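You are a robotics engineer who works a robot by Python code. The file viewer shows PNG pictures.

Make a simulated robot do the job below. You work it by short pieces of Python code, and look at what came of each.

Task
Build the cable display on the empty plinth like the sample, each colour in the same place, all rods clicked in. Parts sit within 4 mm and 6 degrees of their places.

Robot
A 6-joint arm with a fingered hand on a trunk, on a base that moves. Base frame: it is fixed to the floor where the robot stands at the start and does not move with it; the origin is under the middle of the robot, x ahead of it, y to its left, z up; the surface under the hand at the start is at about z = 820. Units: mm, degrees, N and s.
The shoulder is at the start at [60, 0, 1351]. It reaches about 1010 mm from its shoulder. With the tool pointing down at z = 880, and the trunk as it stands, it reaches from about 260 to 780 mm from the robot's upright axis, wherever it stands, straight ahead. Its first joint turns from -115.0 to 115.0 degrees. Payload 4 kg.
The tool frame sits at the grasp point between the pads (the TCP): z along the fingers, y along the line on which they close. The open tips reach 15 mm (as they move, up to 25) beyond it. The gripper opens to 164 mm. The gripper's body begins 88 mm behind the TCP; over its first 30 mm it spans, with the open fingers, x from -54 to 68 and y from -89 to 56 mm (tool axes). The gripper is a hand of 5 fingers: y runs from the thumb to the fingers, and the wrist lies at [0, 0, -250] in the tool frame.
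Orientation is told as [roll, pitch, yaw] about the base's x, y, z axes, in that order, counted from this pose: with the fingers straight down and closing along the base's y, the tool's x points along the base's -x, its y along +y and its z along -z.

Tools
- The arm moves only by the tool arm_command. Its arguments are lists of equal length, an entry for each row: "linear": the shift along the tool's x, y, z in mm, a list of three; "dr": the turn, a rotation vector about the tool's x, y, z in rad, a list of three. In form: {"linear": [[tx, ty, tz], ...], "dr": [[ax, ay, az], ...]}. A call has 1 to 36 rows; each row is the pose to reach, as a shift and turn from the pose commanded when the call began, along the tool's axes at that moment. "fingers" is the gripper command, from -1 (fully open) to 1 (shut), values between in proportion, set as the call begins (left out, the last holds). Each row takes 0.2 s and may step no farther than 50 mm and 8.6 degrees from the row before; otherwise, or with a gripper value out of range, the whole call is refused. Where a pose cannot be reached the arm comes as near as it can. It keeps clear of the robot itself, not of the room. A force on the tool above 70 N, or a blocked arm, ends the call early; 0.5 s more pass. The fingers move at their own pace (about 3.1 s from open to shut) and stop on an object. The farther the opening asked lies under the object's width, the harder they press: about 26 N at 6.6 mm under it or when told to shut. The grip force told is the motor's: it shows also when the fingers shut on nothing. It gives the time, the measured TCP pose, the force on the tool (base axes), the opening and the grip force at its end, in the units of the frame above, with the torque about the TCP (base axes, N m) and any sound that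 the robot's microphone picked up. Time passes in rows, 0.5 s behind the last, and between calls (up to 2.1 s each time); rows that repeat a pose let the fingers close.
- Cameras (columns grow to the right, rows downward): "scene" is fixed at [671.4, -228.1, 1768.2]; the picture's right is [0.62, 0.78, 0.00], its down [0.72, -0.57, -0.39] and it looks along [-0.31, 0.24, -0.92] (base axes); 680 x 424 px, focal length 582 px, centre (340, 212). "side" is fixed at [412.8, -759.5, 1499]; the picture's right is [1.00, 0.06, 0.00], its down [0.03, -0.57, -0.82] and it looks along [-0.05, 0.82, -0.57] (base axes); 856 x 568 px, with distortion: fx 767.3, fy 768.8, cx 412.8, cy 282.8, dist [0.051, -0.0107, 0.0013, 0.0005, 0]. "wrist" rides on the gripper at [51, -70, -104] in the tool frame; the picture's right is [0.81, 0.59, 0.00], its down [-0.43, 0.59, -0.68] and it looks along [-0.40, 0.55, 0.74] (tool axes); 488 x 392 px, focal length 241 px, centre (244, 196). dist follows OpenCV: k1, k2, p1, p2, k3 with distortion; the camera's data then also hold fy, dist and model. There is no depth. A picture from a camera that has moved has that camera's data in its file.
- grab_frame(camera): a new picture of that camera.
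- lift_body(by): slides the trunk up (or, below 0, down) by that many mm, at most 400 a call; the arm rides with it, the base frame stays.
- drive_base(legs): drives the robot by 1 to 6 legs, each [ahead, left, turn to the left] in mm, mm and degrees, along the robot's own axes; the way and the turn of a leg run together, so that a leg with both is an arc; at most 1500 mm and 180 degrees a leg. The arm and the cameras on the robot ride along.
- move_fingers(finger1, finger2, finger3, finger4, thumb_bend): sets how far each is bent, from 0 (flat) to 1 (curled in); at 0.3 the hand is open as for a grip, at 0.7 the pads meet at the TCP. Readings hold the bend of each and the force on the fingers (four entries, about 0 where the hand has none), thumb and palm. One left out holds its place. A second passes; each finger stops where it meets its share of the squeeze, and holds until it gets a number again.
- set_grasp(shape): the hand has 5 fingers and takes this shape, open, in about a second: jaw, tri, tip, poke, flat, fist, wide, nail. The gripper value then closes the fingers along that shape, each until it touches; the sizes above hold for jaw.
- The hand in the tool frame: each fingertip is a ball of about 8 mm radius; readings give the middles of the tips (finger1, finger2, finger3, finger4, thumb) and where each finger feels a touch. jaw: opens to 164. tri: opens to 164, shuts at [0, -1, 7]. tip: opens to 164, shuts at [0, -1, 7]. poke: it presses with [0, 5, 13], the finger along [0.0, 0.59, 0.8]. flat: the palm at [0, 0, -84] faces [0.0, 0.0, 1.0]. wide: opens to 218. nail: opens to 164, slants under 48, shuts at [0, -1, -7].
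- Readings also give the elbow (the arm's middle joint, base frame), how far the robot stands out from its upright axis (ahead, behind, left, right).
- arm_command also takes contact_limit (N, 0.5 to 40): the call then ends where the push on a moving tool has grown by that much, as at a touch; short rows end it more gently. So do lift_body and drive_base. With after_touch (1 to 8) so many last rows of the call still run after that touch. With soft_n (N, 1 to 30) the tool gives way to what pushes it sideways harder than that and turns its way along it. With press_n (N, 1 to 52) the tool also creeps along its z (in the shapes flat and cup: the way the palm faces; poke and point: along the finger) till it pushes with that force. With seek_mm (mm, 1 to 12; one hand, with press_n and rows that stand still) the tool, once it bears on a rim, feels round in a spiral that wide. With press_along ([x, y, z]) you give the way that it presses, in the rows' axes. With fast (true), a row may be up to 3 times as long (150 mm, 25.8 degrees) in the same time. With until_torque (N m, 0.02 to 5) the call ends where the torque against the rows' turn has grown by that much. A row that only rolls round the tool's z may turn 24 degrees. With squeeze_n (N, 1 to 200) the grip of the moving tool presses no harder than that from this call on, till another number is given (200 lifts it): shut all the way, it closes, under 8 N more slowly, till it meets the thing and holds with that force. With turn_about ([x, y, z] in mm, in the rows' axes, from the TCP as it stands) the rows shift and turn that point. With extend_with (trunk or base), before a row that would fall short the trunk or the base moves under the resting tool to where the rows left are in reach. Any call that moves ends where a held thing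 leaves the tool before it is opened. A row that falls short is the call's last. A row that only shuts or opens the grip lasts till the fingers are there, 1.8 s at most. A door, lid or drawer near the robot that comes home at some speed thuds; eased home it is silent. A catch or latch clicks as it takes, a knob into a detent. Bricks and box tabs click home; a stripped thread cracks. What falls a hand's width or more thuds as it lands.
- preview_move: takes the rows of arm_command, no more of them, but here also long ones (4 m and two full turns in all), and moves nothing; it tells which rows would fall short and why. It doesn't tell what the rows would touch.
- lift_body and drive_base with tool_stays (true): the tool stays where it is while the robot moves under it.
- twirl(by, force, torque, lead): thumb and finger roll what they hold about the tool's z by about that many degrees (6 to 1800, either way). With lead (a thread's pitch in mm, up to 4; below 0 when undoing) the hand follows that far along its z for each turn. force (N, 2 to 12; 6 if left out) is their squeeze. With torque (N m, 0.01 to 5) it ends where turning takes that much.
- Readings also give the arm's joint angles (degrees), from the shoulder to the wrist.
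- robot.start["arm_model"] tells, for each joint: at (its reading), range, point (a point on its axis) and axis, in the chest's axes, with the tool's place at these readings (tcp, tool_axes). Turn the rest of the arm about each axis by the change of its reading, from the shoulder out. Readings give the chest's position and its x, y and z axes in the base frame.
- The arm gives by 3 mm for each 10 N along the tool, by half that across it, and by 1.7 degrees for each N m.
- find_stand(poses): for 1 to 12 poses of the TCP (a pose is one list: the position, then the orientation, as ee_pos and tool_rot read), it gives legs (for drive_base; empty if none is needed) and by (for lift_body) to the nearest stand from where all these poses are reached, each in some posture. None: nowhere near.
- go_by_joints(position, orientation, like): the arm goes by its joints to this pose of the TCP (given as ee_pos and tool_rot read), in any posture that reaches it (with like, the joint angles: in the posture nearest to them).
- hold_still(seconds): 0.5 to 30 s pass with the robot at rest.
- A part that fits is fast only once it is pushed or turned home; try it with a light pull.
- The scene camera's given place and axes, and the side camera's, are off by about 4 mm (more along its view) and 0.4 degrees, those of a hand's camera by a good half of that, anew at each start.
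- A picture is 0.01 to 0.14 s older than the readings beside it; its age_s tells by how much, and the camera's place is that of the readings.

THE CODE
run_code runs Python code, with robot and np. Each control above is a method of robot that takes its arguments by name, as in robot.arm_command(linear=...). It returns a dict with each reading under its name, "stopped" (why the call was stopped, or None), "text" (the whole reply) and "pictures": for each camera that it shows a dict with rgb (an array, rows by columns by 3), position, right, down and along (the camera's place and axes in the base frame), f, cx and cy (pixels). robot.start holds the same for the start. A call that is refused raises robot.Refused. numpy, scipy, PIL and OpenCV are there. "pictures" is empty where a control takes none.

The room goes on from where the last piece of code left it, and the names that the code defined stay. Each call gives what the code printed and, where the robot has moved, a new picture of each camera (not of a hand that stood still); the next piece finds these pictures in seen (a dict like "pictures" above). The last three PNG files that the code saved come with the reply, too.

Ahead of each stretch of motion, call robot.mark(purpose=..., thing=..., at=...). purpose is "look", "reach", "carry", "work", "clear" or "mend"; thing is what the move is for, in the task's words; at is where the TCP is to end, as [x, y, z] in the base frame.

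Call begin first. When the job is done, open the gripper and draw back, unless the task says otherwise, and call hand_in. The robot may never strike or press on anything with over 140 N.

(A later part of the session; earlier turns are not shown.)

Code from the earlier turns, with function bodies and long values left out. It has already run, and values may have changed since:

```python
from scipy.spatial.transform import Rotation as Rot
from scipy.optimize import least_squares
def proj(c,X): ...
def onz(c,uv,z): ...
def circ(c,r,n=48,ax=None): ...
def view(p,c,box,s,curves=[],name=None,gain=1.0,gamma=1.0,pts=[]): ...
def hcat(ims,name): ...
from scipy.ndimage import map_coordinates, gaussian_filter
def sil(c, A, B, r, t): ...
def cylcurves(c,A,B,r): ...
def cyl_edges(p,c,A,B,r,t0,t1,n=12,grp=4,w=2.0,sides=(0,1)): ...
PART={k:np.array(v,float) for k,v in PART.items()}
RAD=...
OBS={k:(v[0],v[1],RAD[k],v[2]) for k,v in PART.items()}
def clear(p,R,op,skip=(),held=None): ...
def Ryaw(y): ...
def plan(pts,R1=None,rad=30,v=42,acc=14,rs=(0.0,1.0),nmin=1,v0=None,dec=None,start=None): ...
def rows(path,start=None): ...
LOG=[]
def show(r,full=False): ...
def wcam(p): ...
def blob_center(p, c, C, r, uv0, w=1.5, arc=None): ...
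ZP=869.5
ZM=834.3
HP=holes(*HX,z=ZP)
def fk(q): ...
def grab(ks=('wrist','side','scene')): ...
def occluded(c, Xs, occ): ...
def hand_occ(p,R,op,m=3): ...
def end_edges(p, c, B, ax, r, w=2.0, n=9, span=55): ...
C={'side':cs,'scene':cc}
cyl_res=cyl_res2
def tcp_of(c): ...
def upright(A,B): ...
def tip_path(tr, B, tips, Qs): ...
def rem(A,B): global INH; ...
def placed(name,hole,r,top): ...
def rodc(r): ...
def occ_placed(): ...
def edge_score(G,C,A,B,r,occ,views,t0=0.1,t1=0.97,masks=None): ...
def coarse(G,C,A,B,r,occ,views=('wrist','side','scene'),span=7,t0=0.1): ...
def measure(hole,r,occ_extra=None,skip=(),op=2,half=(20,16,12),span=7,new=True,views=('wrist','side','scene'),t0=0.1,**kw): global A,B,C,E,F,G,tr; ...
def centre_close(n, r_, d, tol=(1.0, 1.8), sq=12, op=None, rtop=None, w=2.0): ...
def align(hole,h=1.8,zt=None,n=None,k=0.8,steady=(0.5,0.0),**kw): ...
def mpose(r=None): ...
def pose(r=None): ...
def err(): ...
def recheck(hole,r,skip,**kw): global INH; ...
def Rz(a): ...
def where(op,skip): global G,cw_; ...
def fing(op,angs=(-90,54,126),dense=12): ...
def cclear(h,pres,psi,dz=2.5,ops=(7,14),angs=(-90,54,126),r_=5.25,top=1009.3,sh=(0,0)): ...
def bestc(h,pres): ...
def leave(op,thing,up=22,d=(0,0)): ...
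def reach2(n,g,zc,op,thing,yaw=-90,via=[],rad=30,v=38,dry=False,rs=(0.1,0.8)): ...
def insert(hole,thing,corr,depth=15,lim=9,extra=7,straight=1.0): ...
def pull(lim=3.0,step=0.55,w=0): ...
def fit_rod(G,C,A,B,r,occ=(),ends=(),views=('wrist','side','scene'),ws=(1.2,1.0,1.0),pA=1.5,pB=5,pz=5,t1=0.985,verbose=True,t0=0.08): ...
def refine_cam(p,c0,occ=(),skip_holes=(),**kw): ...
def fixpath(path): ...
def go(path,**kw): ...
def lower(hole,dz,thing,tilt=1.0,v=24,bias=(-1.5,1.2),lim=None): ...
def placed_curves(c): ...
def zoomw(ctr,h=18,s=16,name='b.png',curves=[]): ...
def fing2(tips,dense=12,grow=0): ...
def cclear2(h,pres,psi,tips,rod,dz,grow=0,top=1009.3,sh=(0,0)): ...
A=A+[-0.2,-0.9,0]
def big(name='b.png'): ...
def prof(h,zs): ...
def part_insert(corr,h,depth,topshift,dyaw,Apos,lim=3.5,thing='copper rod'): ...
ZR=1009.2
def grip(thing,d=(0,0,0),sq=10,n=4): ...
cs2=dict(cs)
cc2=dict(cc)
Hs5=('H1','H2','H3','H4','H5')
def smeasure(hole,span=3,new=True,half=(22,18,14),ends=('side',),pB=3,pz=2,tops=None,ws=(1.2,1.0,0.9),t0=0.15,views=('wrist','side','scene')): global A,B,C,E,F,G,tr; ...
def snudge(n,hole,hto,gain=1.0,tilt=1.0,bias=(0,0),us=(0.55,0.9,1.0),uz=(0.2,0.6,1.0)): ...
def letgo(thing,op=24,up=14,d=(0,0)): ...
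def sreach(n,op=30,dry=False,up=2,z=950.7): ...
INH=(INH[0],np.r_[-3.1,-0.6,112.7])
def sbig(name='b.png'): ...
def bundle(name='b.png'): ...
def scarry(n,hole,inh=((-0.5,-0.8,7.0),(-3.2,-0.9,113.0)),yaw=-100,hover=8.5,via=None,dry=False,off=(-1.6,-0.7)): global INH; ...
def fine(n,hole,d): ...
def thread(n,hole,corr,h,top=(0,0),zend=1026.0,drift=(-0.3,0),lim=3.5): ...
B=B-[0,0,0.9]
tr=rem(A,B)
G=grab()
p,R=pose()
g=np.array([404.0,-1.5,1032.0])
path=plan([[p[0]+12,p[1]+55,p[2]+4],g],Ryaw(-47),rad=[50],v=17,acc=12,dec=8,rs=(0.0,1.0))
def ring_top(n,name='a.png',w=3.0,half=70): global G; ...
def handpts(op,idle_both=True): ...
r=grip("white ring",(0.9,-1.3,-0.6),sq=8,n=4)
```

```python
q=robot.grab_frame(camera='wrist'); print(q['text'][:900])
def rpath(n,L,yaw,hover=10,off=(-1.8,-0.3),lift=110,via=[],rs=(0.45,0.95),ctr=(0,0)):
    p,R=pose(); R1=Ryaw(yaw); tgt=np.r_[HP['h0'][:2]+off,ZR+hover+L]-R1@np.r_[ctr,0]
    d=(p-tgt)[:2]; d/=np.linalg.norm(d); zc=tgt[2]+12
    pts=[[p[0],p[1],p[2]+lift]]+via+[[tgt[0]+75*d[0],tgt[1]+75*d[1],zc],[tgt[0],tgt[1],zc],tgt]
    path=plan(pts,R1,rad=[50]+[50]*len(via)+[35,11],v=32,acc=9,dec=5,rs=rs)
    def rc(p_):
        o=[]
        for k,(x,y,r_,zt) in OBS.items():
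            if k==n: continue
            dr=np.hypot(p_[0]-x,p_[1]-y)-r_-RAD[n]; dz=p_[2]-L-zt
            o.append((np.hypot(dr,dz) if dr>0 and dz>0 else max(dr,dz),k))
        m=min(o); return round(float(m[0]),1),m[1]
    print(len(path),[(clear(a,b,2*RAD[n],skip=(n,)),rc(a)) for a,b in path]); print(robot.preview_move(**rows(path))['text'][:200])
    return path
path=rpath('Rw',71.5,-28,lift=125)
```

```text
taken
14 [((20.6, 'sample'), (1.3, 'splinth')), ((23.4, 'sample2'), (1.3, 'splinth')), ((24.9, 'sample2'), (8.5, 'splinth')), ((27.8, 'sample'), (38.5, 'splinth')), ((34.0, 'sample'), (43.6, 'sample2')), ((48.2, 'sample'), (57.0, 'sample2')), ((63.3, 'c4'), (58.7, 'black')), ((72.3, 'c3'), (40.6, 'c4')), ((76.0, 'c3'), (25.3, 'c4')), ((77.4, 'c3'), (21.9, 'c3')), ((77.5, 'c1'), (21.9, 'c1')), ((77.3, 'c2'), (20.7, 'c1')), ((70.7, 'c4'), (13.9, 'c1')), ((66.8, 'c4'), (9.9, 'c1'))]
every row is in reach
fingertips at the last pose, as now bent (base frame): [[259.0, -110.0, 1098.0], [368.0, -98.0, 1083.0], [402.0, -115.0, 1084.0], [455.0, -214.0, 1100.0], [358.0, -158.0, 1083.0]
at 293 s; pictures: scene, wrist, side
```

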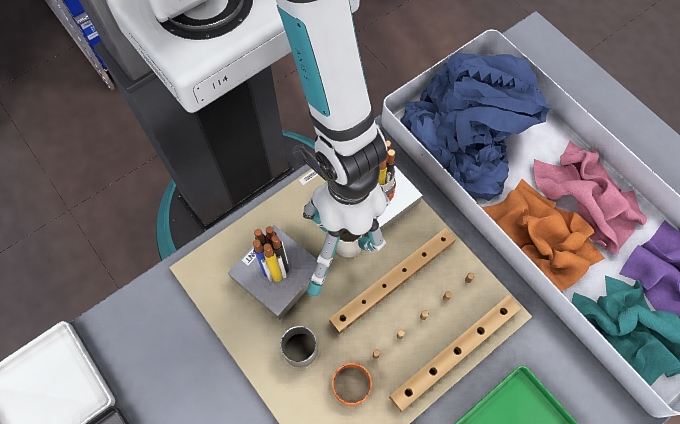

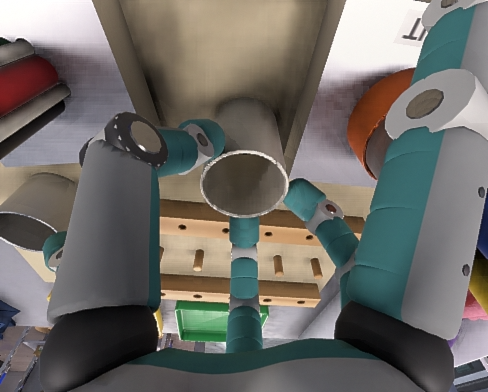

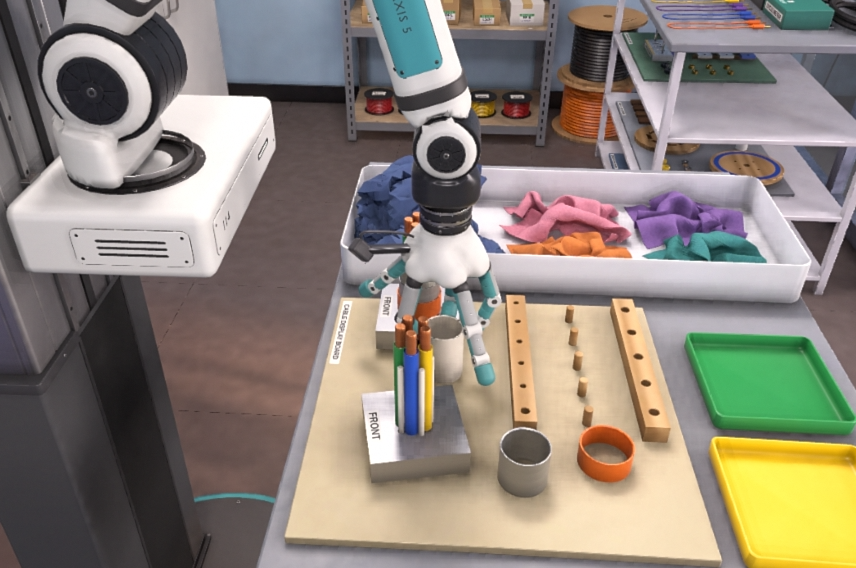

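```python
r=robot.hold_still(seconds=0.5); last=r; LOG.append(r); show(r,False); print(r['fingertips'])
ff=r['finger forces']
if min(ff[1],ff[2],ff[4])>2.0:
    OBS.pop('Rw'); path=rpath('Rw',71.5,-28,lift=125)
    robot.mark(purpose="carry",thing="white ring",at=path[-1][0].round(1).tolist())
    r=go(path); err(); print(r['joint angles'])
```

```text
t 293.7 | ee_pos [404.3, -3.8, 905.6] | tool_rot [0.0, 0.0, -47.0] | ft_force [-0.3, 0.5, 0.0] | moment [-0.01, -0.03, 0.0] | grip_width 48.1 | gripper_force 7.8 | finger forces [0.0, 4.2, 3.7, 0.1, 6.4, 0.0]  
   >> mean force: [-0.09, 0.15, 0.05]
   >> touch: [-, [14.7, 20.1, 6.5], [-15.0, 21.1, 6.3], -, [-0.9, -23.4, 6.3]]
[[105.6, -33.9, -3.3], [17.9, 25.0, 6.6], [-19.2, 26.0, 5.5], [-101.5, -33.0, -2.5], [0.6, -30.2, 5.7]]
14 [((20.7, 'sample'), (1.4, 'splinth')), ((23.6, 'sample2'), (1.4, 'splinth')), ((24.7, 'sample2'), (8.5, 'splinth')), ((28.0, 'sample'), (38.4, 'splinth')), ((33.8, 'sample'), (43.7, 'sample2')), ((48.1, 'sample'), (57.0, 'sample2')), ((63.4, 'c4'), (58.7, 'black')), ((72.2, 'c3'), (40.7, 'c4')), ((76.0, 'c3'), (25.3, 'c4')), ((77.4, 'c3'), (21.9, 'c3')), ((77.5, 'c1'), (21.9, 'c1')), ((77.3, 'c2'), (20.7, 'c1')), ((70.7, 'c4'), (13.9, 'c1')), ((66.8, 'c4'), (9.9, 'c1'))]
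every row is in reach
fingertips at the last pose, as now bent (base frame): [[264.0, -111.0, 1094.0], [368.0, -99.0, 1084.0], [402.0, -116.0, 1084.0], [447.0, -207.0, 1092.0], [359.0, -156.0, 1084.0]
end error [-0.61 -0.32 -0.38]
t 297.0 | ee_pos [371.6, -129.1, 1092.3] | tool_rot [0.1, 0.0, -28.2] | ft_force [0.4, 0.7, -1.5] | moment [-0.03, -0.01, 0.0] | grip_width 47.9 | gripper_force 8.6 | finger forces [0.0, 3.8, 4.1, 0.1, 6.4, 0.1]  
   >> touch: [-, [15.4, 19.3, 5.8], [-16.2, 20.7, 5.3], -, [-0.2, -23.6, 6.5]]
   >> joints allow a turn about the tool's z of: [250.0, -80.0]
cmd [ 373.27 -129.35 1090.76] meas-cmd [-1.67  0.25  1.54]
[22.6, -5.3, 0.0, 136.3, 0.2, 48.9, -84.6]
at 297 s; pictures: scene, wrist, side
```

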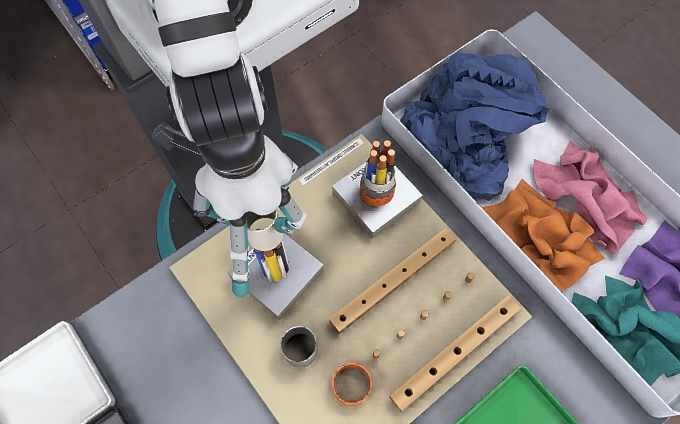

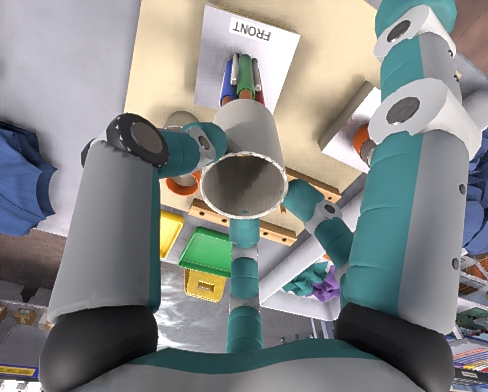

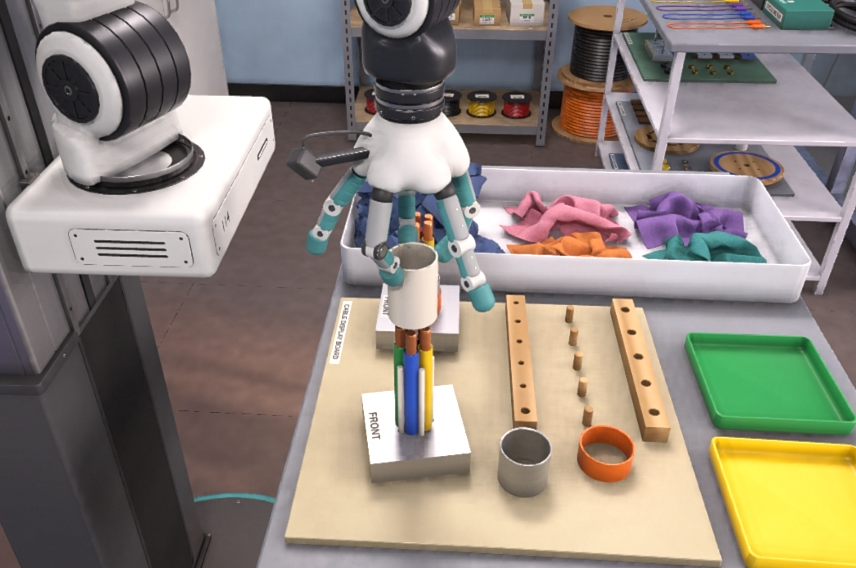

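```python
HT={'Rw':73.3,'Rg':49.8,'Ro':29.1}
def rframe(A,B):
    ax=(A-B)/np.linalg.norm(A-B); e1=np.array([1.,0,0])-ax*ax[0]; e1/=np.linalg.norm(e1); return ax,e1,np.cross(ax,e1)
def rim_pts(p,c,A,B,r,occ,w=1.6,n=60,thr=6):
    ax,e1,e2=rframe(A,B); t=np.linspace(0,2*np.pi,n,endpoint=False)
    e=np.outer(np.cos(t),e1)+np.outer(np.sin(t),e2); tg=-np.outer(np.sin(t),e1)+np.outer(np.cos(t),e2)
    X=A+r*e; ok=~occluded(c,X,occ); uv=proj(c,X); d=proj(c,X+0.05*tg)-uv; d/=np.linalg.norm(d,axis=1)[:,None]; nr=np.c_[d[:,1],-d[:,0]]
    Y=p['rgb'].astype(float)@[0.3,0.55,0.15]; s=np.arange(-w,w+.01,0.1)
    hw=np.clip(np.abs(np.sum((proj(c,X+0.85*e)-uv)*nr,1))+0.9,1.1,3.0)
    f=lambda q:map_coordinates(Y,[q[...,1]-.5,q[...,0]-.5],order=1,mode='nearest')
    out=[]
    for i in np.where(ok)[0]:
        q=uv[i]+s[:,None,None]*nr[i]+np.array([-0.7,0,0.7])[None,:,None]*d[i]
        m=f(q).mean(1); a=f(q+hw[i]*nr[i]).mean(1); b=f(q-hw[i]*nr[i]).mean(1); sc=m-np.maximum(a,b); j=np.argmax(sc)
        if sc[j]>thr and 0<j<len(s)-1:
            lo=max(a[j],b[j]); ww=np.clip(m-lo,0,None)*(np.abs(s-s[j])<hw[i]); o=(ww*s).sum()/ww.sum()
            out.append((t[i],uv[i]+o*nr[i],nr[i],min(1,sc[j]/25)))
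    return out
def fit_ring(G,C,A,B,r,occ,views=('wrist','side','scene'),ws=(3,2,1.5,1.2),pxy=3,pz=2,pt=3,vert=False,sil_t=(0.12,0.95),bottom=True,verbose=True):
    H=np.linalg.norm(A-B); A0=A.copy(); t0=((A-B)/H)[:2]; x=np.zeros(5)
    def un(x):
        a=A0+x[:3]; t=t0+np.radians(x[3:])*(0 if vert else 1); return a,a-H*np.r_[t,np.sqrt(1-t@t)]
    for w in ws:
        A,B=un(x); D={}
        for k in views:
            wk=w if k=='wrist' else min(w,2.0); c=C[k]
            rim=rim_pts(G[k],c,A,B,r-0.8,occ,w=wk)
            e=cyl_edges(G[k],c,A,B,r,*sil_t,n=max(4,int(H/5)),grp=3,w=wk)
            if e:
                S_=sil(c,A,B,r,np.array([q[1] for q in e])); Xs=S_[np.array([q[0] for q in e]),np.arange(len(e))]
                e=[q for q,o in zip(e,occluded(c,Xs,occ)) if not o]
            f=end_edges(G[k],c,B,B-A,r,w=wk,n=21,span=70); ok=~occluded(c,B+r*f[0],occ)&bottom; f=[q[ok] for q in f]
            D[k]=(rim,e,f)
        def parts(x):
            a,b=un(x); ax,e1,e2=rframe(a,b); o={}
            for k,(rim,e,f) in D.items():
                c=C[k]
                if rim:
                    t=np.array([q[0] for q in rim]); X=a+(r-0.8)*(np.outer(np.cos(t),e1)+np.outer(np.sin(t),e2))
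                    o[k+'R']=np.sum((proj(c,X)-np.array([q[1] for q in rim]))*np.array([q[2] for q in rim]),1)*np.array([q[3] for q in rim])
                if e: o[k+'S']=cyl_res(c,e,a,b,r)
                if len(f[0]): o[k+'B']=np.sum((proj(c,b+r*f[0])-f[1])*f[2],1)*np.minimum(1,f[3]/40)
            return o
        def res(x):
            o=np.concatenate(list(parts(x).values()))/(0.3*max(1,w)); o=np.sign(o)*np.sqrt(np.log1p(o*o))
            return np.r_[o,x[:2]/pxy,x[2]/pz,x[3:]/pt]
        x=least_squares(res,x).x
    A,B=un(x)
    if verbose: print('ring A',A,'B',B,{k:(len(v),round(float(np.median(np.abs(v))),2)) for k,v in parts(x).items()})
    return A,B,D
def rshow(G,C,A,B,r,D,extra=[],name='a.png',views=('wrist','side','scene'),size=560):
    ims=[]
    for k in views:
        c=C[k]; cu=cylcurves(c,A,B,r); uv=np.concatenate([proj(c,q) for q in cu]); lo=uv.min(0)-7; hi=uv.max(0)+7
        if k!='wrist': hi[1]+=10
        else: lo[1]-=14
        pts=[q[1] for q in D[k][0]]+[q[2] for q in D[k][1]]+list(D[k][2][1]) if k in D else []
        ims.append(view(G[k],c,(lo[0],lo[1],hi[0],hi[1]),size/(hi[1]-lo[1]),cu+extra,pts=pts))
    hcat(ims,name)
def rmeasure(n,new=True,target=None,views=('wrist','side','scene'),**kw):
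    global G,C,A,B,D,tr
    if new: G=grab()
    c0=wcam(G['wrist']); t,R_=tcp_of(c0); r=RAD[n]
    occ=hand_occ(t,R_,2*r-3,m=1); A=t+R_@INH[0]; B=t+R_@INH[1]
    cw=refine_cam(G['wrist'],c0,occ+[(np.r_[HP['h0']],np.r_[HP['h0'][:2],1000],31),(A,B,r+4)],skip_holes=tuple(HP))
    cw=dict(cw); cw['C']=cw['C']-np.array([0.1,0.45,0])*np.clip((B[2]-ZP)/140,0,1)
    C={'side':cs2,'scene':cc2,'wrist':cw}
    t,R_=tcp_of(cw); A=t+R_@INH[0]; B=t+R_@INH[1]; occ=hand_occ(t,R_,2*r-3,m=1)
    occ+=[(np.r_[HP[h][:2],B[2]+10],np.r_[HP[h][:2],ZR],8.5) for h in Hs5 if B[2]+10<ZR and A[2]<ZR+30]
    A,B,D=fit_ring(G,C,A,B,r,occ,views=views,**kw); tr=rem(A,B)
    T=np.r_[HP['h0'][:2],ZP] if target is None else target
    print('end-target',B-T,'lean',np.degrees(np.arctan2((A-B)[:2],(A-B)[2])))
    rshow(G,C,A,B,r,D,[(circ(np.r_[T[:2],B[2]],r),(255,255,0))])
INH=(np.array([0,0.3,-1.8]),np.array([0,0.3,71.5]))
rmeasure('Rw')
```

```text
coarse cam [-0.5 -1.9 -1. ] cam fix [ 0.21  0.14 -1.22  0.01  0.03 -0.04] n 68 med 0.11
ring A [ 374.03 -128.41 1091.73] B [ 374.12 -127.08 1018.44] {'wristR': (53, 0.12), 'wristS': (12, 0.23), 'wristB': (10, 0.46), 'sideR': (32, 0.25), 'sideS': (21, 0.16), 'sideB': (5, 0.7), 'sceneR': (17, 0.18), 'sceneS': (5, 0.25), 'sceneB': (20, 0.28)}
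in hand [-1.65  1.3  -0.79] [-1.18  2.2  72.5 ] tcp [ 371.96 -128.77 1090.93] [  0.24   0.06 -28.11]
end-target [ -1.19   2.25 148.94] lean [-0.07 -1.04]
at 297 s; pictures: a.png
```

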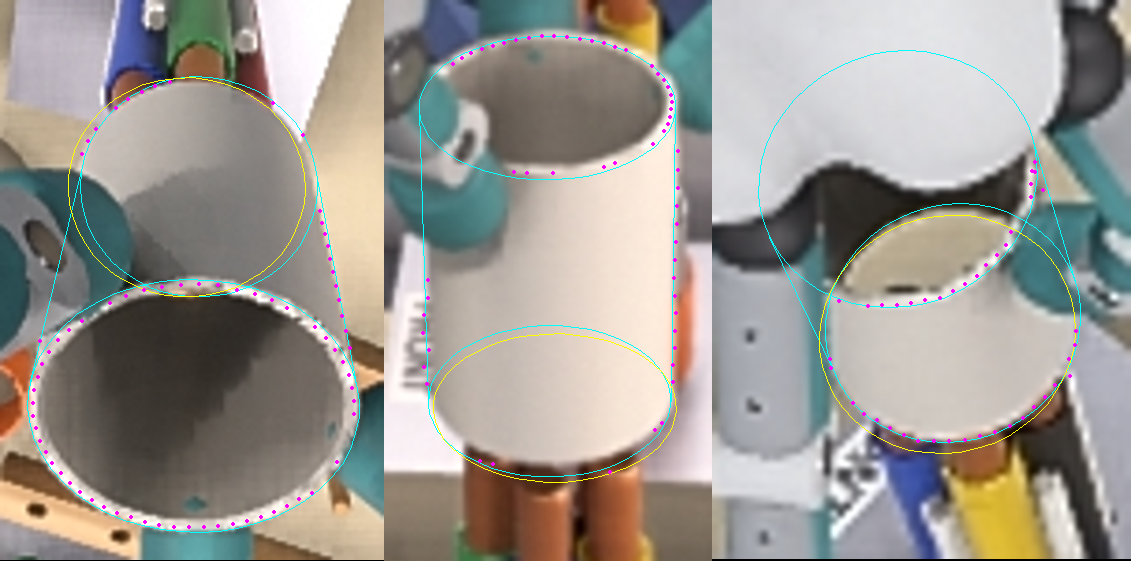

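```python
for H_ in (72,70,71):
    INH=(np.array([-0.6,0.6,-1.2]),np.array([-0.6,1.2,H_-1.2]))
    rmeasure('Rw',new=False)
```

```text
coarse cam [-0.5 -1.9 -1. ] cam fix [ 0.21  0.14 -1.22  0.01  0.03 -0.04] n 68 med 0.11
ring A [ 373.96 -128.41 1092.05] B [ 374.57 -127.58 1020.05] {'wristR': (47, 0.15), 'wristS': (15, 0.11), 'wristB': (20, 0.23), 'sideR': (34, 0.21), 'sideS': (21, 0.17), 'sideB': (13, 0.96), 'sceneR': (18, 0.28), 'sceneS': (4, 0.24), 'sceneB': (20, 0.2)}
in hand [-1.59  1.27 -1.11] [-1.8   1.98 70.88] tcp [ 371.96 -128.77 1090.93] [  0.24   0.06 -28.11]
end-target [ -0.75   1.75 150.55] lean [-0.48 -0.66]
coarse cam [-0.5 -1.9 -1. ] cam fix [ 0.21  0.14 -1.22  0.01  0.03 -0.04] n 68 med 0.11
ring A [ 374.06 -128.34 1091.58] B [ 374.44 -128.04 1021.58] {'wristR': (55, 0.12), 'wristS': (15, 0.04), 'wristB': (19, 0.2), 'sideR': (33, 0.39), 'sideS': (20, 0.17), 'sideB': (21, 0.21), 'sceneR': (16, 0.24), 'sceneS': (3, 0.31), 'sceneB': (20, 0.2)}
in hand [-1.64  1.37 -0.65] [-1.91  1.52 69.35] tcp [ 371.96 -128.77 1090.93] [  0.24   0.06 -28.11]
end-target [ -0.87   1.29 152.08] lean [-0.32 -0.25]
coarse cam [-0.5 -1.9 -1. ] cam fix [ 0.21  0.14 -1.22  0.01  0.03 -0.04] n 68 med 0.11
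ring A [ 373.97 -128.39 1091.92] B [ 374.47 -127.73 1020.93] {'wristR': (52, 0.13), 'wristS': (15, 0.09), 'wristB': (19, 0.18), 'sideR': (34, 0.27), 'sideS': (20, 0.18), 'sideB': (21, 0.52), 'sceneR': (18, 0.25), 'sceneS': (4, 0.24), 'sceneB': (19, 0.13)}
in hand [-1.59  1.28 -0.99] [-1.79  1.8  70.01] tcp [ 371.96 -128.77 1090.93] [  0.24   0.06 -28.11]
end-target [ -0.84   1.59 151.43] lean [-0.41 -0.53]
at 297 s; pictures: a.png
```

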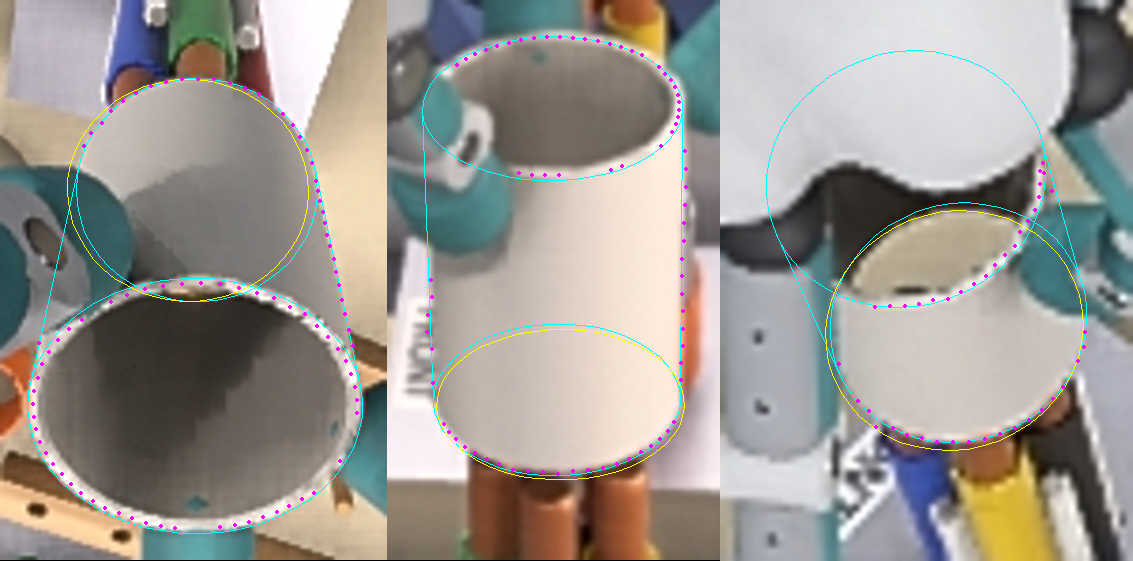

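```python
NM={'Rw':'white ring','Rg':'grey ring','Ro':'orange ring'}
def rnudge(n,zto,gain=0.9,tilt=0.8,target=None,bias=(0,0),lim=None,v=22):
    T=HP['h0'] if target is None else target; e=(T-B)[:2]*gain; dz=B[2]-zto; Q=upright(A,B).as_rotvec()*tilt
    zs=[min(2.5,0.3*dz)]
    while dz-zs[-1]>0.01:
        rem_=dz-zs[-1]; step=min(v,(zs[-1]-(zs[-2] if len(zs)>1 else 0))+7,max(3,0.55*rem_)); zs.append(min(dz,zs[-1]+step))
    us=[min(1,0.55+0.4*i) for i in range(len(zs))]; us[-1]=1
    path=tip_path(tr,B,[B+np.r_[e*a+np.array(bias)*z/dz,-z] for a,z in zip(us,zs)],[Rot.from_rotvec(Q*a) for a in us])
    robot.mark(purpose="carry",thing=NM[n],at=path[-1][0].round(1).tolist())
    r=go(path,**({'contact_limit':lim} if lim else {})); err(); return r
INH=(np.array([-1.6,1.3,-0.8]),np.array([-1.85,1.6,69.4]))
rmeasure('Rw',new=False)
r=rnudge('Rw',991.5,bias=(-0.3,0))
rmeasure('Rw')
```

```text
coarse cam [-0.5 -1.9 -1. ] cam fix [ 0.21  0.14 -1.22  0.01  0.03 -0.04] n 68 med 0.11
ring A [ 374.04 -128.35 1091.65] B [ 374.44 -127.98 1021.45] {'wristR': (55, 0.13), 'wristS': (15, 0.04), 'wristB': (19, 0.22), 'sideR': (33, 0.36), 'sideS': (20, 0.17), 'sideB': (21, 0.22), 'sceneR': (16, 0.23), 'sceneS': (3, 0.3), 'sceneB': (20, 0.2)}
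in hand [-1.63  1.35 -0.72] [-1.88  1.58 69.48] tcp [ 371.96 -128.77 1090.93] [  0.24   0.06 -28.11]
end-target [ -0.87   1.35 151.95] lean [-0.33 -0.31]
t 298.6 | ee_pos [374.1, -130.5, 1061.3] | tool_rot [0.1, 0.0, -28.2] | ft_force [0.5, 0.3, -0.4] | moment [0.01, 0.01, -0.02] | grip_width 47.8 | gripper_force 8.0 | finger forces [0.0, 4.0, 4.2, 0.1, 6.4, 0.0]  
   >> touch: [-, [14.9, 20.4, 5.3], [-14.7, 20.8, 6.4], -, [-0.6, -23.7, 6.4]]
   >> joints allow a turn about the tool's z of: [250.0, -80.0]
cmd [ 374.24 -130.15 1061.14] meas-cmd [-0.14 -0.35  0.16]
coarse cam [ 0.9 -0.5 -2.5] cam fix [-0.09  0.09  0.75  0.01  0.   -0.03] n 69 med 0.17
ring A [ 375.74 -129.58 1060.7 ] B [ 376.7  -129.74  990.5 ] {'wristR': (52, 0.1), 'wristS': (16, 0.03), 'wristB': (19, 0.19), 'sideR': (33, 0.23), 'sideS': (21, 0.06), 'sideB': (21, 0.25), 'sceneR': (20, 0.29), 'sceneS': (3, 0.22), 'sceneB': (18, 0.1)}
in hand [-1.5   1.32 -0.68] [-2.46  1.43 69.52] tcp [ 373.8  -130.03 1060.02] [  0.16   0.04 -28.2 ]
end-target [  1.38  -0.42 121.  ] lean [-0.78  0.13]
at 299 s; pictures: scene, wrist, side, a.png
```

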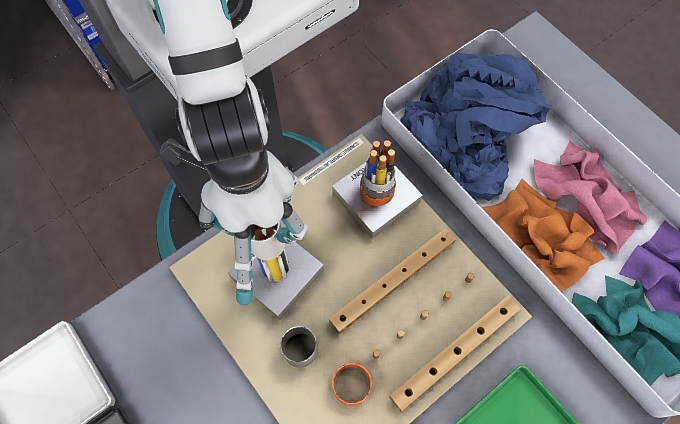

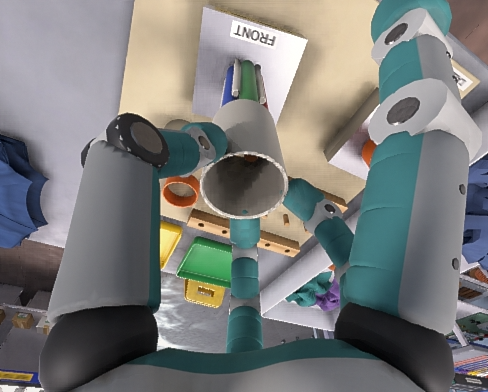

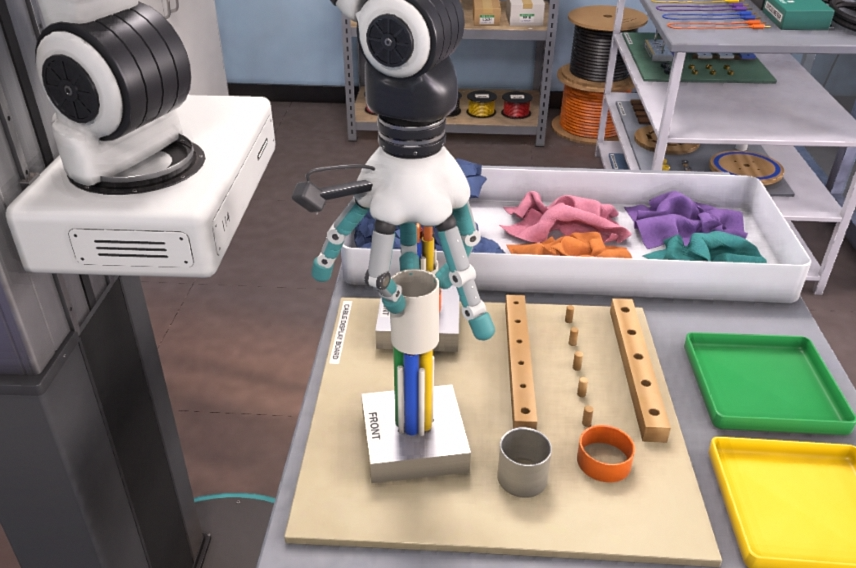

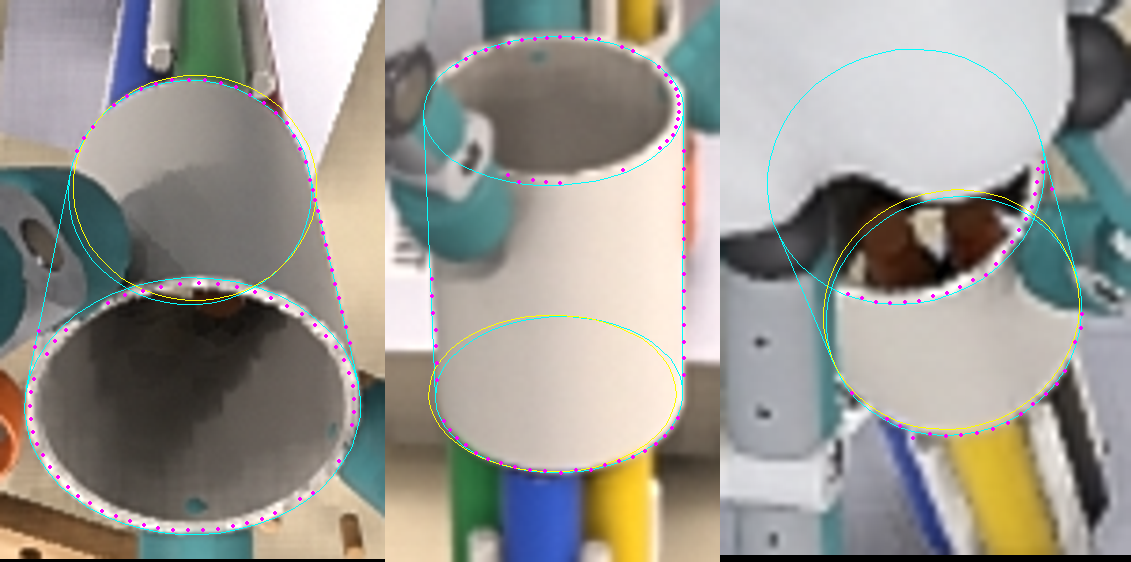

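```python
def rslide(n,corr,dz,tilt=0.0,h=2.0,lim=3.5,drift=(0,0)):
    Q=upright(A,B).as_rotvec()*tilt; e=np.array(corr,float)
    zs=[0.4*h,h+0.5,h+3]; k=max(1,int(np.ceil((dz-3-zs[-1])/13))); zs+=list(np.linspace(zs[-1],dz-3,k+1)[1:])+[dz]
    path=tip_path(tr,B,[B+np.r_[e+np.array(drift)*z/100,-z] for z in zs],[Rot.from_rotvec(Q) for z in zs])
    robot.mark(purpose="carry",thing=NM[n],at=path[-1][0].round(1).tolist())
    p=pose()[0]; r=go(path,contact_limit=lim); print('went',round(p[2]-pose()[0][2],1),'of',round(dz,1)); return r
r=rslide('Rw',(-0.9,0.3),22,tilt=0.6)
rmeasure('Rw')
```

```text
t 300.4 | ee_pos [371.6, -129.4, 1038.5] | tool_rot [-0.3, 0.7, -28.1] | ft_force [0.1, 0.1, 0.1] | moment [-0.04, 0.02, -0.04] | grip_width 48.3 | gripper_force 8.6 | finger forces [0.1, 4.1, 4.1, 0.1, 6.7, 0.0]  
   >> touch: [-, [13.4, 19.9, 6.5], [-15.6, 21.0, 4.3], -, [-1.4, -24.0, 7.1]]
   >> joints allow a turn about the tool's z of: [250.0, -80.0]
went 22.3 of 22
coarse cam [ 0.2 -0.5 -1. ] cam fix [ 0.07 -0.16  0.25  0.01  0.02 -0.01] n 65 med 0.11
ring A [ 375.17 -129.59 1039.18] B [ 375.93 -129.65  968.99] {'wristR': (54, 0.11), 'wristS': (15, 0.02), 'wristB': (20, 0.18), 'sideR': (32, 0.21), 'sideS': (21, 0.04), 'sideB': (21, 0.15), 'sceneR': (17, 0.22), 'sceneS': (2, 0.32), 'sceneB': (18, 0.13)}
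in hand [-1.85  1.16 -0.87] [-3.33  1.98 69.31] tcp [ 372.98 -129.73 1038.35] [ -0.43   0.64 -28.2 ]
end-target [ 0.61 -0.33 99.49] lean [-0.61  0.05]
at 300 s; pictures: scene, wrist, side, a.png
```

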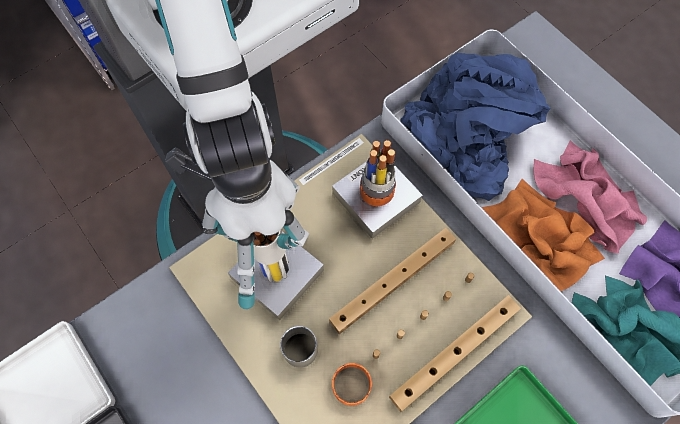

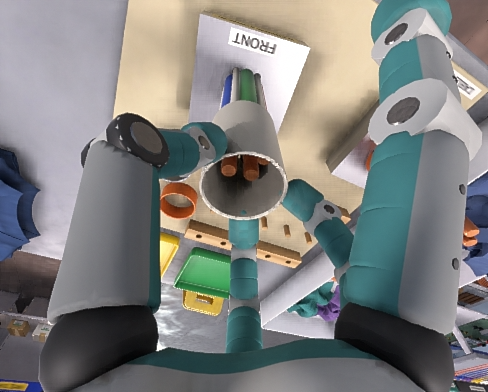

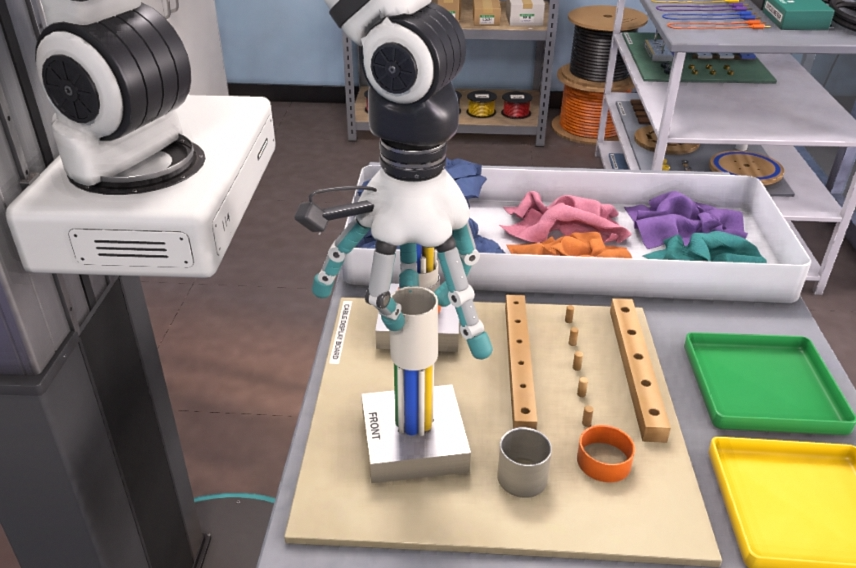

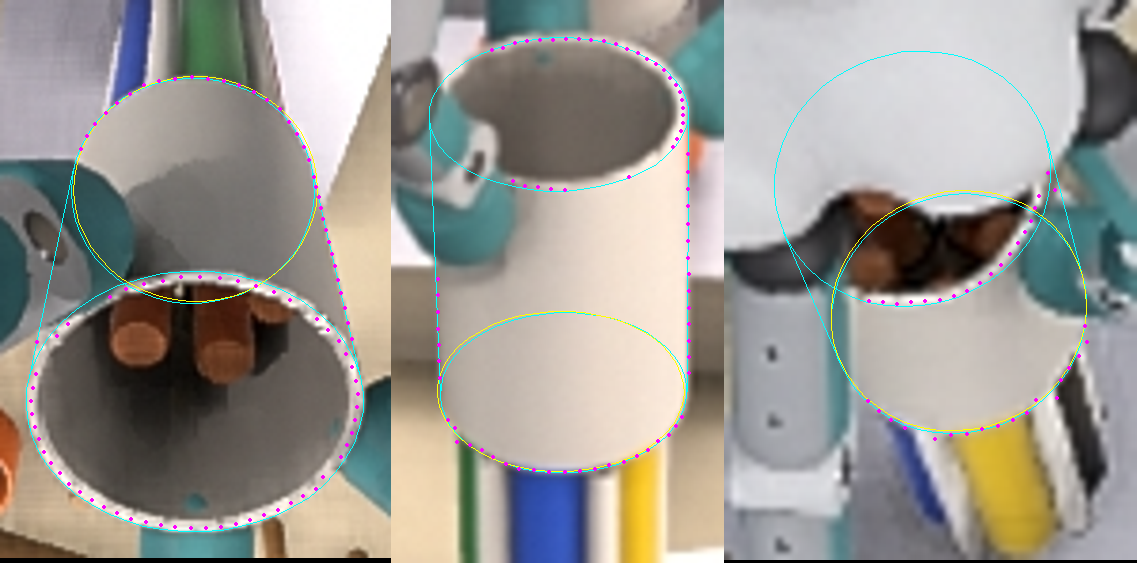

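```python
r=rslide('Rw',(-0.35,0.25),101,h=3.0,lim=4.0,drift=(0.0,0.0))
rmeasure('Rw')
```

```text
t 305.4 | ee_pos [372.9, -129.5, 940.0] | tool_rot [-0.3, 0.6, -28.1] | ft_force [0.0, 0.9, 1.7] | moment [0.06, -0.01, -0.02] | grip_width 47.7 | gripper_force 7.5 | finger forces [0.0, 5.0, 3.8, 0.0, 6.4, 0.0]  
   >> touch: [-, [14.9, 19.5, 5.9], [-16.8, 20.9, 5.8], -, [-1.5, -24.1, 6.3]]
   >> joints allow a turn about the tool's z of: [250.0, -90.0]
went 101.0 of 101
coarse cam [ 0.2 -0.5 -1. ] cam fix [ 0.06  0.02  0.29  0.02 -0.01  0.  ] n 57 med 0.09
ring A [ 375.59 -128.93  940.12] B [ 375.67 -129.1   869.92] {'wristR': (18, 0.23), 'wristS': (15, 0.03), 'wristB': (19, 0.22), 'sideR': (13, 0.07), 'sideS': (19, 0.14), 'sideB': (20, 0.12), 'sceneR': (7, 0.31), 'sceneS': (1, 0.11), 'sceneB': (17, 0.28)}
in hand [-1.77  1.31 -0.37] [-2.58  1.62 69.83] tcp [ 373.41 -129.24  939.78] [ -0.35   0.53 -28.22]
end-target [0.36 0.22 0.42] lean [-0.07  0.14]
at 305 s; pictures: scene, wrist, side, a.png
```

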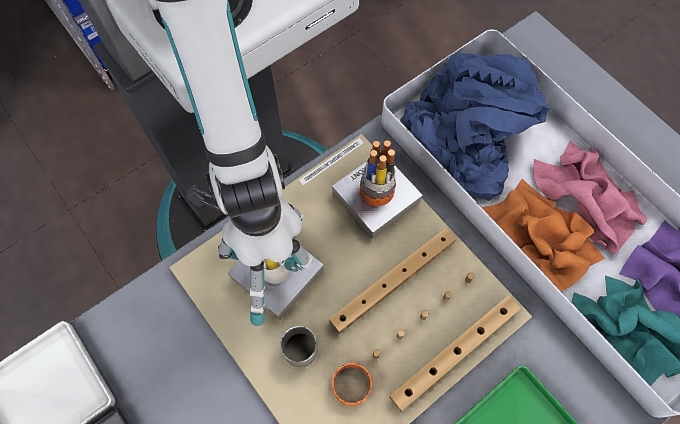

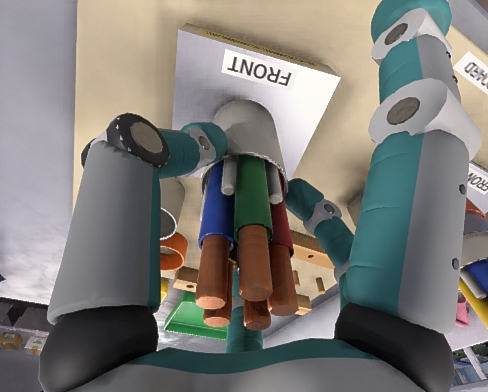

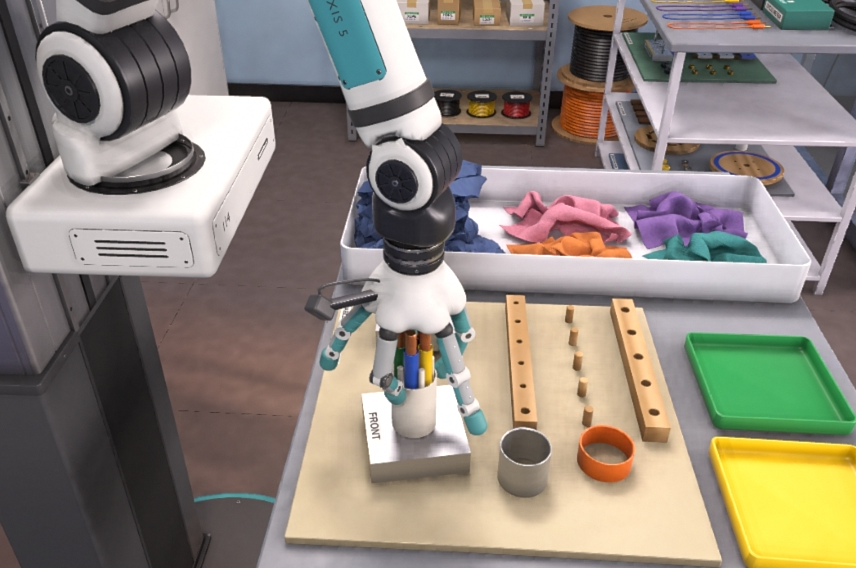

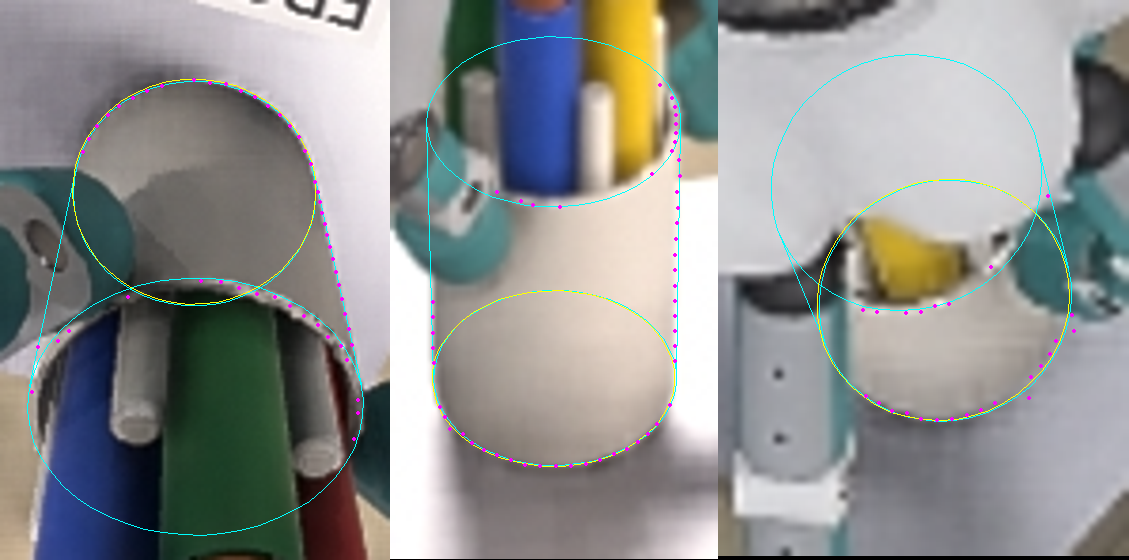

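```python
OBS['Rw']=(HP['h0'][0],HP['h0'][1],25.2,940.0); OBS.pop('plinth',None)
ca,sa=np.cos(np.radians(11.4)),np.sin(np.radians(11.4)); i=0
for a in np.linspace(-46,46,8):
    for b in np.linspace(-46,46,8):
        OBS['pl%d'%i]=(HP['h0'][0]+ca*a-sa*b,HP['h0'][1]+sa*a+ca*b,11,ZP); i+=1
def rleave(n,op,ztop=1036,d=(6,-2)):
    p,R=pose(); up=ztop-p[2]
    path=[(p,R)]+plan([[p[0],p[1],ztop-8],[p[0]+d[0],p[1]+d[1],ztop]],rad=[8],v=34,acc=9,dec=10)
    robot.mark(purpose="clear",thing=NM[n],at=path[-1][0].round(1).tolist())
    return go(path,op=op)
r=rleave('Rw',70)
PART['Rg']=np.array([497.7,-173.2,884.1])
for yaw in (-20,-10,-5,0,5,10,20): print(yaw,[clear(np.r_[PART['Rg'][:2],z],Ryaw(yaw),72,skip=('Rg',)) for z in (1000,950,910,882)])
```

```text
t 308.4 | ee_pos [379.5, -132.3, 1038.5] | tool_rot [-0.3, 0.6, -28.1] | ft_force [-0.2, -0.5, -0.3] | moment [0.0, -0.01, 0.03] | grip_width 70.5 | gripper_force 0.0 | finger forces [0.2, 0.0, 0.1, 0.0, 0.1, 0.1]  
   >> joints allow a turn about the tool's z of: [250.0, -90.0]
-20 [(10.7, 'c2'), (8.3, 'blue'), (4.0, 'Rw'), (-3.5, 'pl40')]
-10 [(30.8, 'c2'), (28.5, 'blue'), (24.3, 'Rw'), (-2.1, 'pl40')]
-5 [(41.0, 'c2'), (36.2, 'Rw'), (26.8, 'pl40'), (3.9, 'pl40')]
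0 [(50.9, 'blue'), (44.2, 'Rw'), (30.2, 'pl40'), (11.2, 'pl40')]
5 [(58.8, 'blue'), (52.2, 'Rw'), (34.8, 'pl40'), (12.7, 'Ro')]
10 [(58.6, 'c5'), (52.5, 'yellow'), (32.1, 'Ro'), (6.7, 'Ro')]
20 [(53.5, 'c5'), (46.5, 'yellow'), (30.6, 'Ro'), (2.6, 'Ro')]
at 308 s; pictures: scene, wrist, side
```

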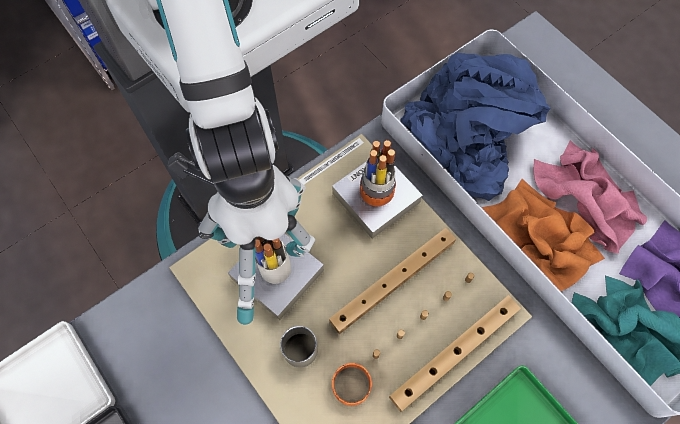

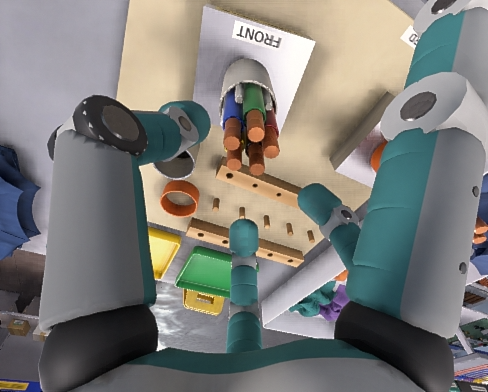

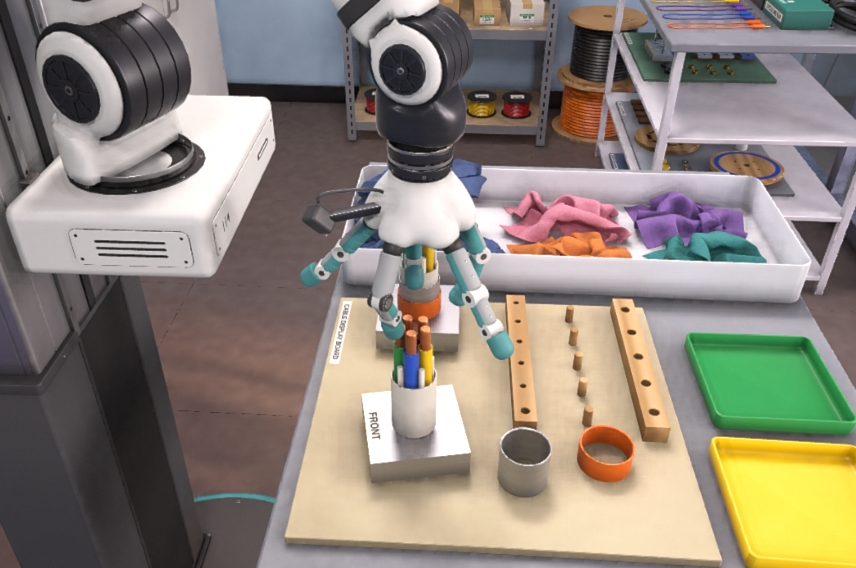

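```python
def rreach(n,yaw,op,z,zc=1000,dry=False):
    g=np.r_[PART[n][:2]+[-0.6,0],z]; p,R=pose(); d=(g-p)[:2]; d/=np.linalg.norm(d)
    path=plan([[p[0]+55*d[0],p[1]+55*d[1],p[2]+1],[g[0],g[1],zc],g],Ryaw(yaw),rad=[40,45],v=34,acc=12,dec=5,rs=(0.0,0.55))
    cl=[clear(a,b,op,skip=(n,)) for a,b in path]; print(len(path),cl)
    if dry or min(c[0] for c in cl)<4: return
    robot.mark(purpose="reach",thing=NM[n],at=g.round(1).tolist())
    r=go(path,op=op); err(); print(r['joint angles']); return ring_top(n)
o=rreach('Rg',3,74,884.0,zc=985)
```

```text
14 [(22.4, 'c3'), (19.3, 'c4'), (18.7, 'c4'), (18.5, 'c2'), (24.8, 'c2'), (41.7, 'blue'), (48.5, 'w3'), (48.4, 'Rw'), (48.6, 'Rw'), (36.7, 'pl40'), (26.8, 'pl40'), (20.6, 'pl40'), (17.5, 'pl40'), (16.3, 'pl40')]
end error [0.62 0.26 0.41]
t 311.5 | ee_pos [497.7, -173.0, 883.4] | tool_rot [0.0, -0.1, 3.0] | ft_force [-0.1, -0.6, 1.0] | moment [-0.02, -0.01, -0.01] | grip_width 74.0 | gripper_force 0.0 | finger forces [0.0, 0.1, 0.0, 0.0, 0.1, 0.0]  
   >> joints allow a turn about the tool's z of: [280.0, -50.0]
cmd [ 496.5  -173.21  884.12] meas-cmd [ 1.2   0.21 -0.72]
[21.7, 38.2, 0.0, 114.6, -0.1, 27.1, -114.7]
top at [ 499.34 -173.96  884.1 ] r 26.24 tcp [ 498.28 -173.05  885.98] offset (base) [ 1.06 -0.91 -1.88]
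at 312 s; pictures: scene, wrist, side, a.png
```

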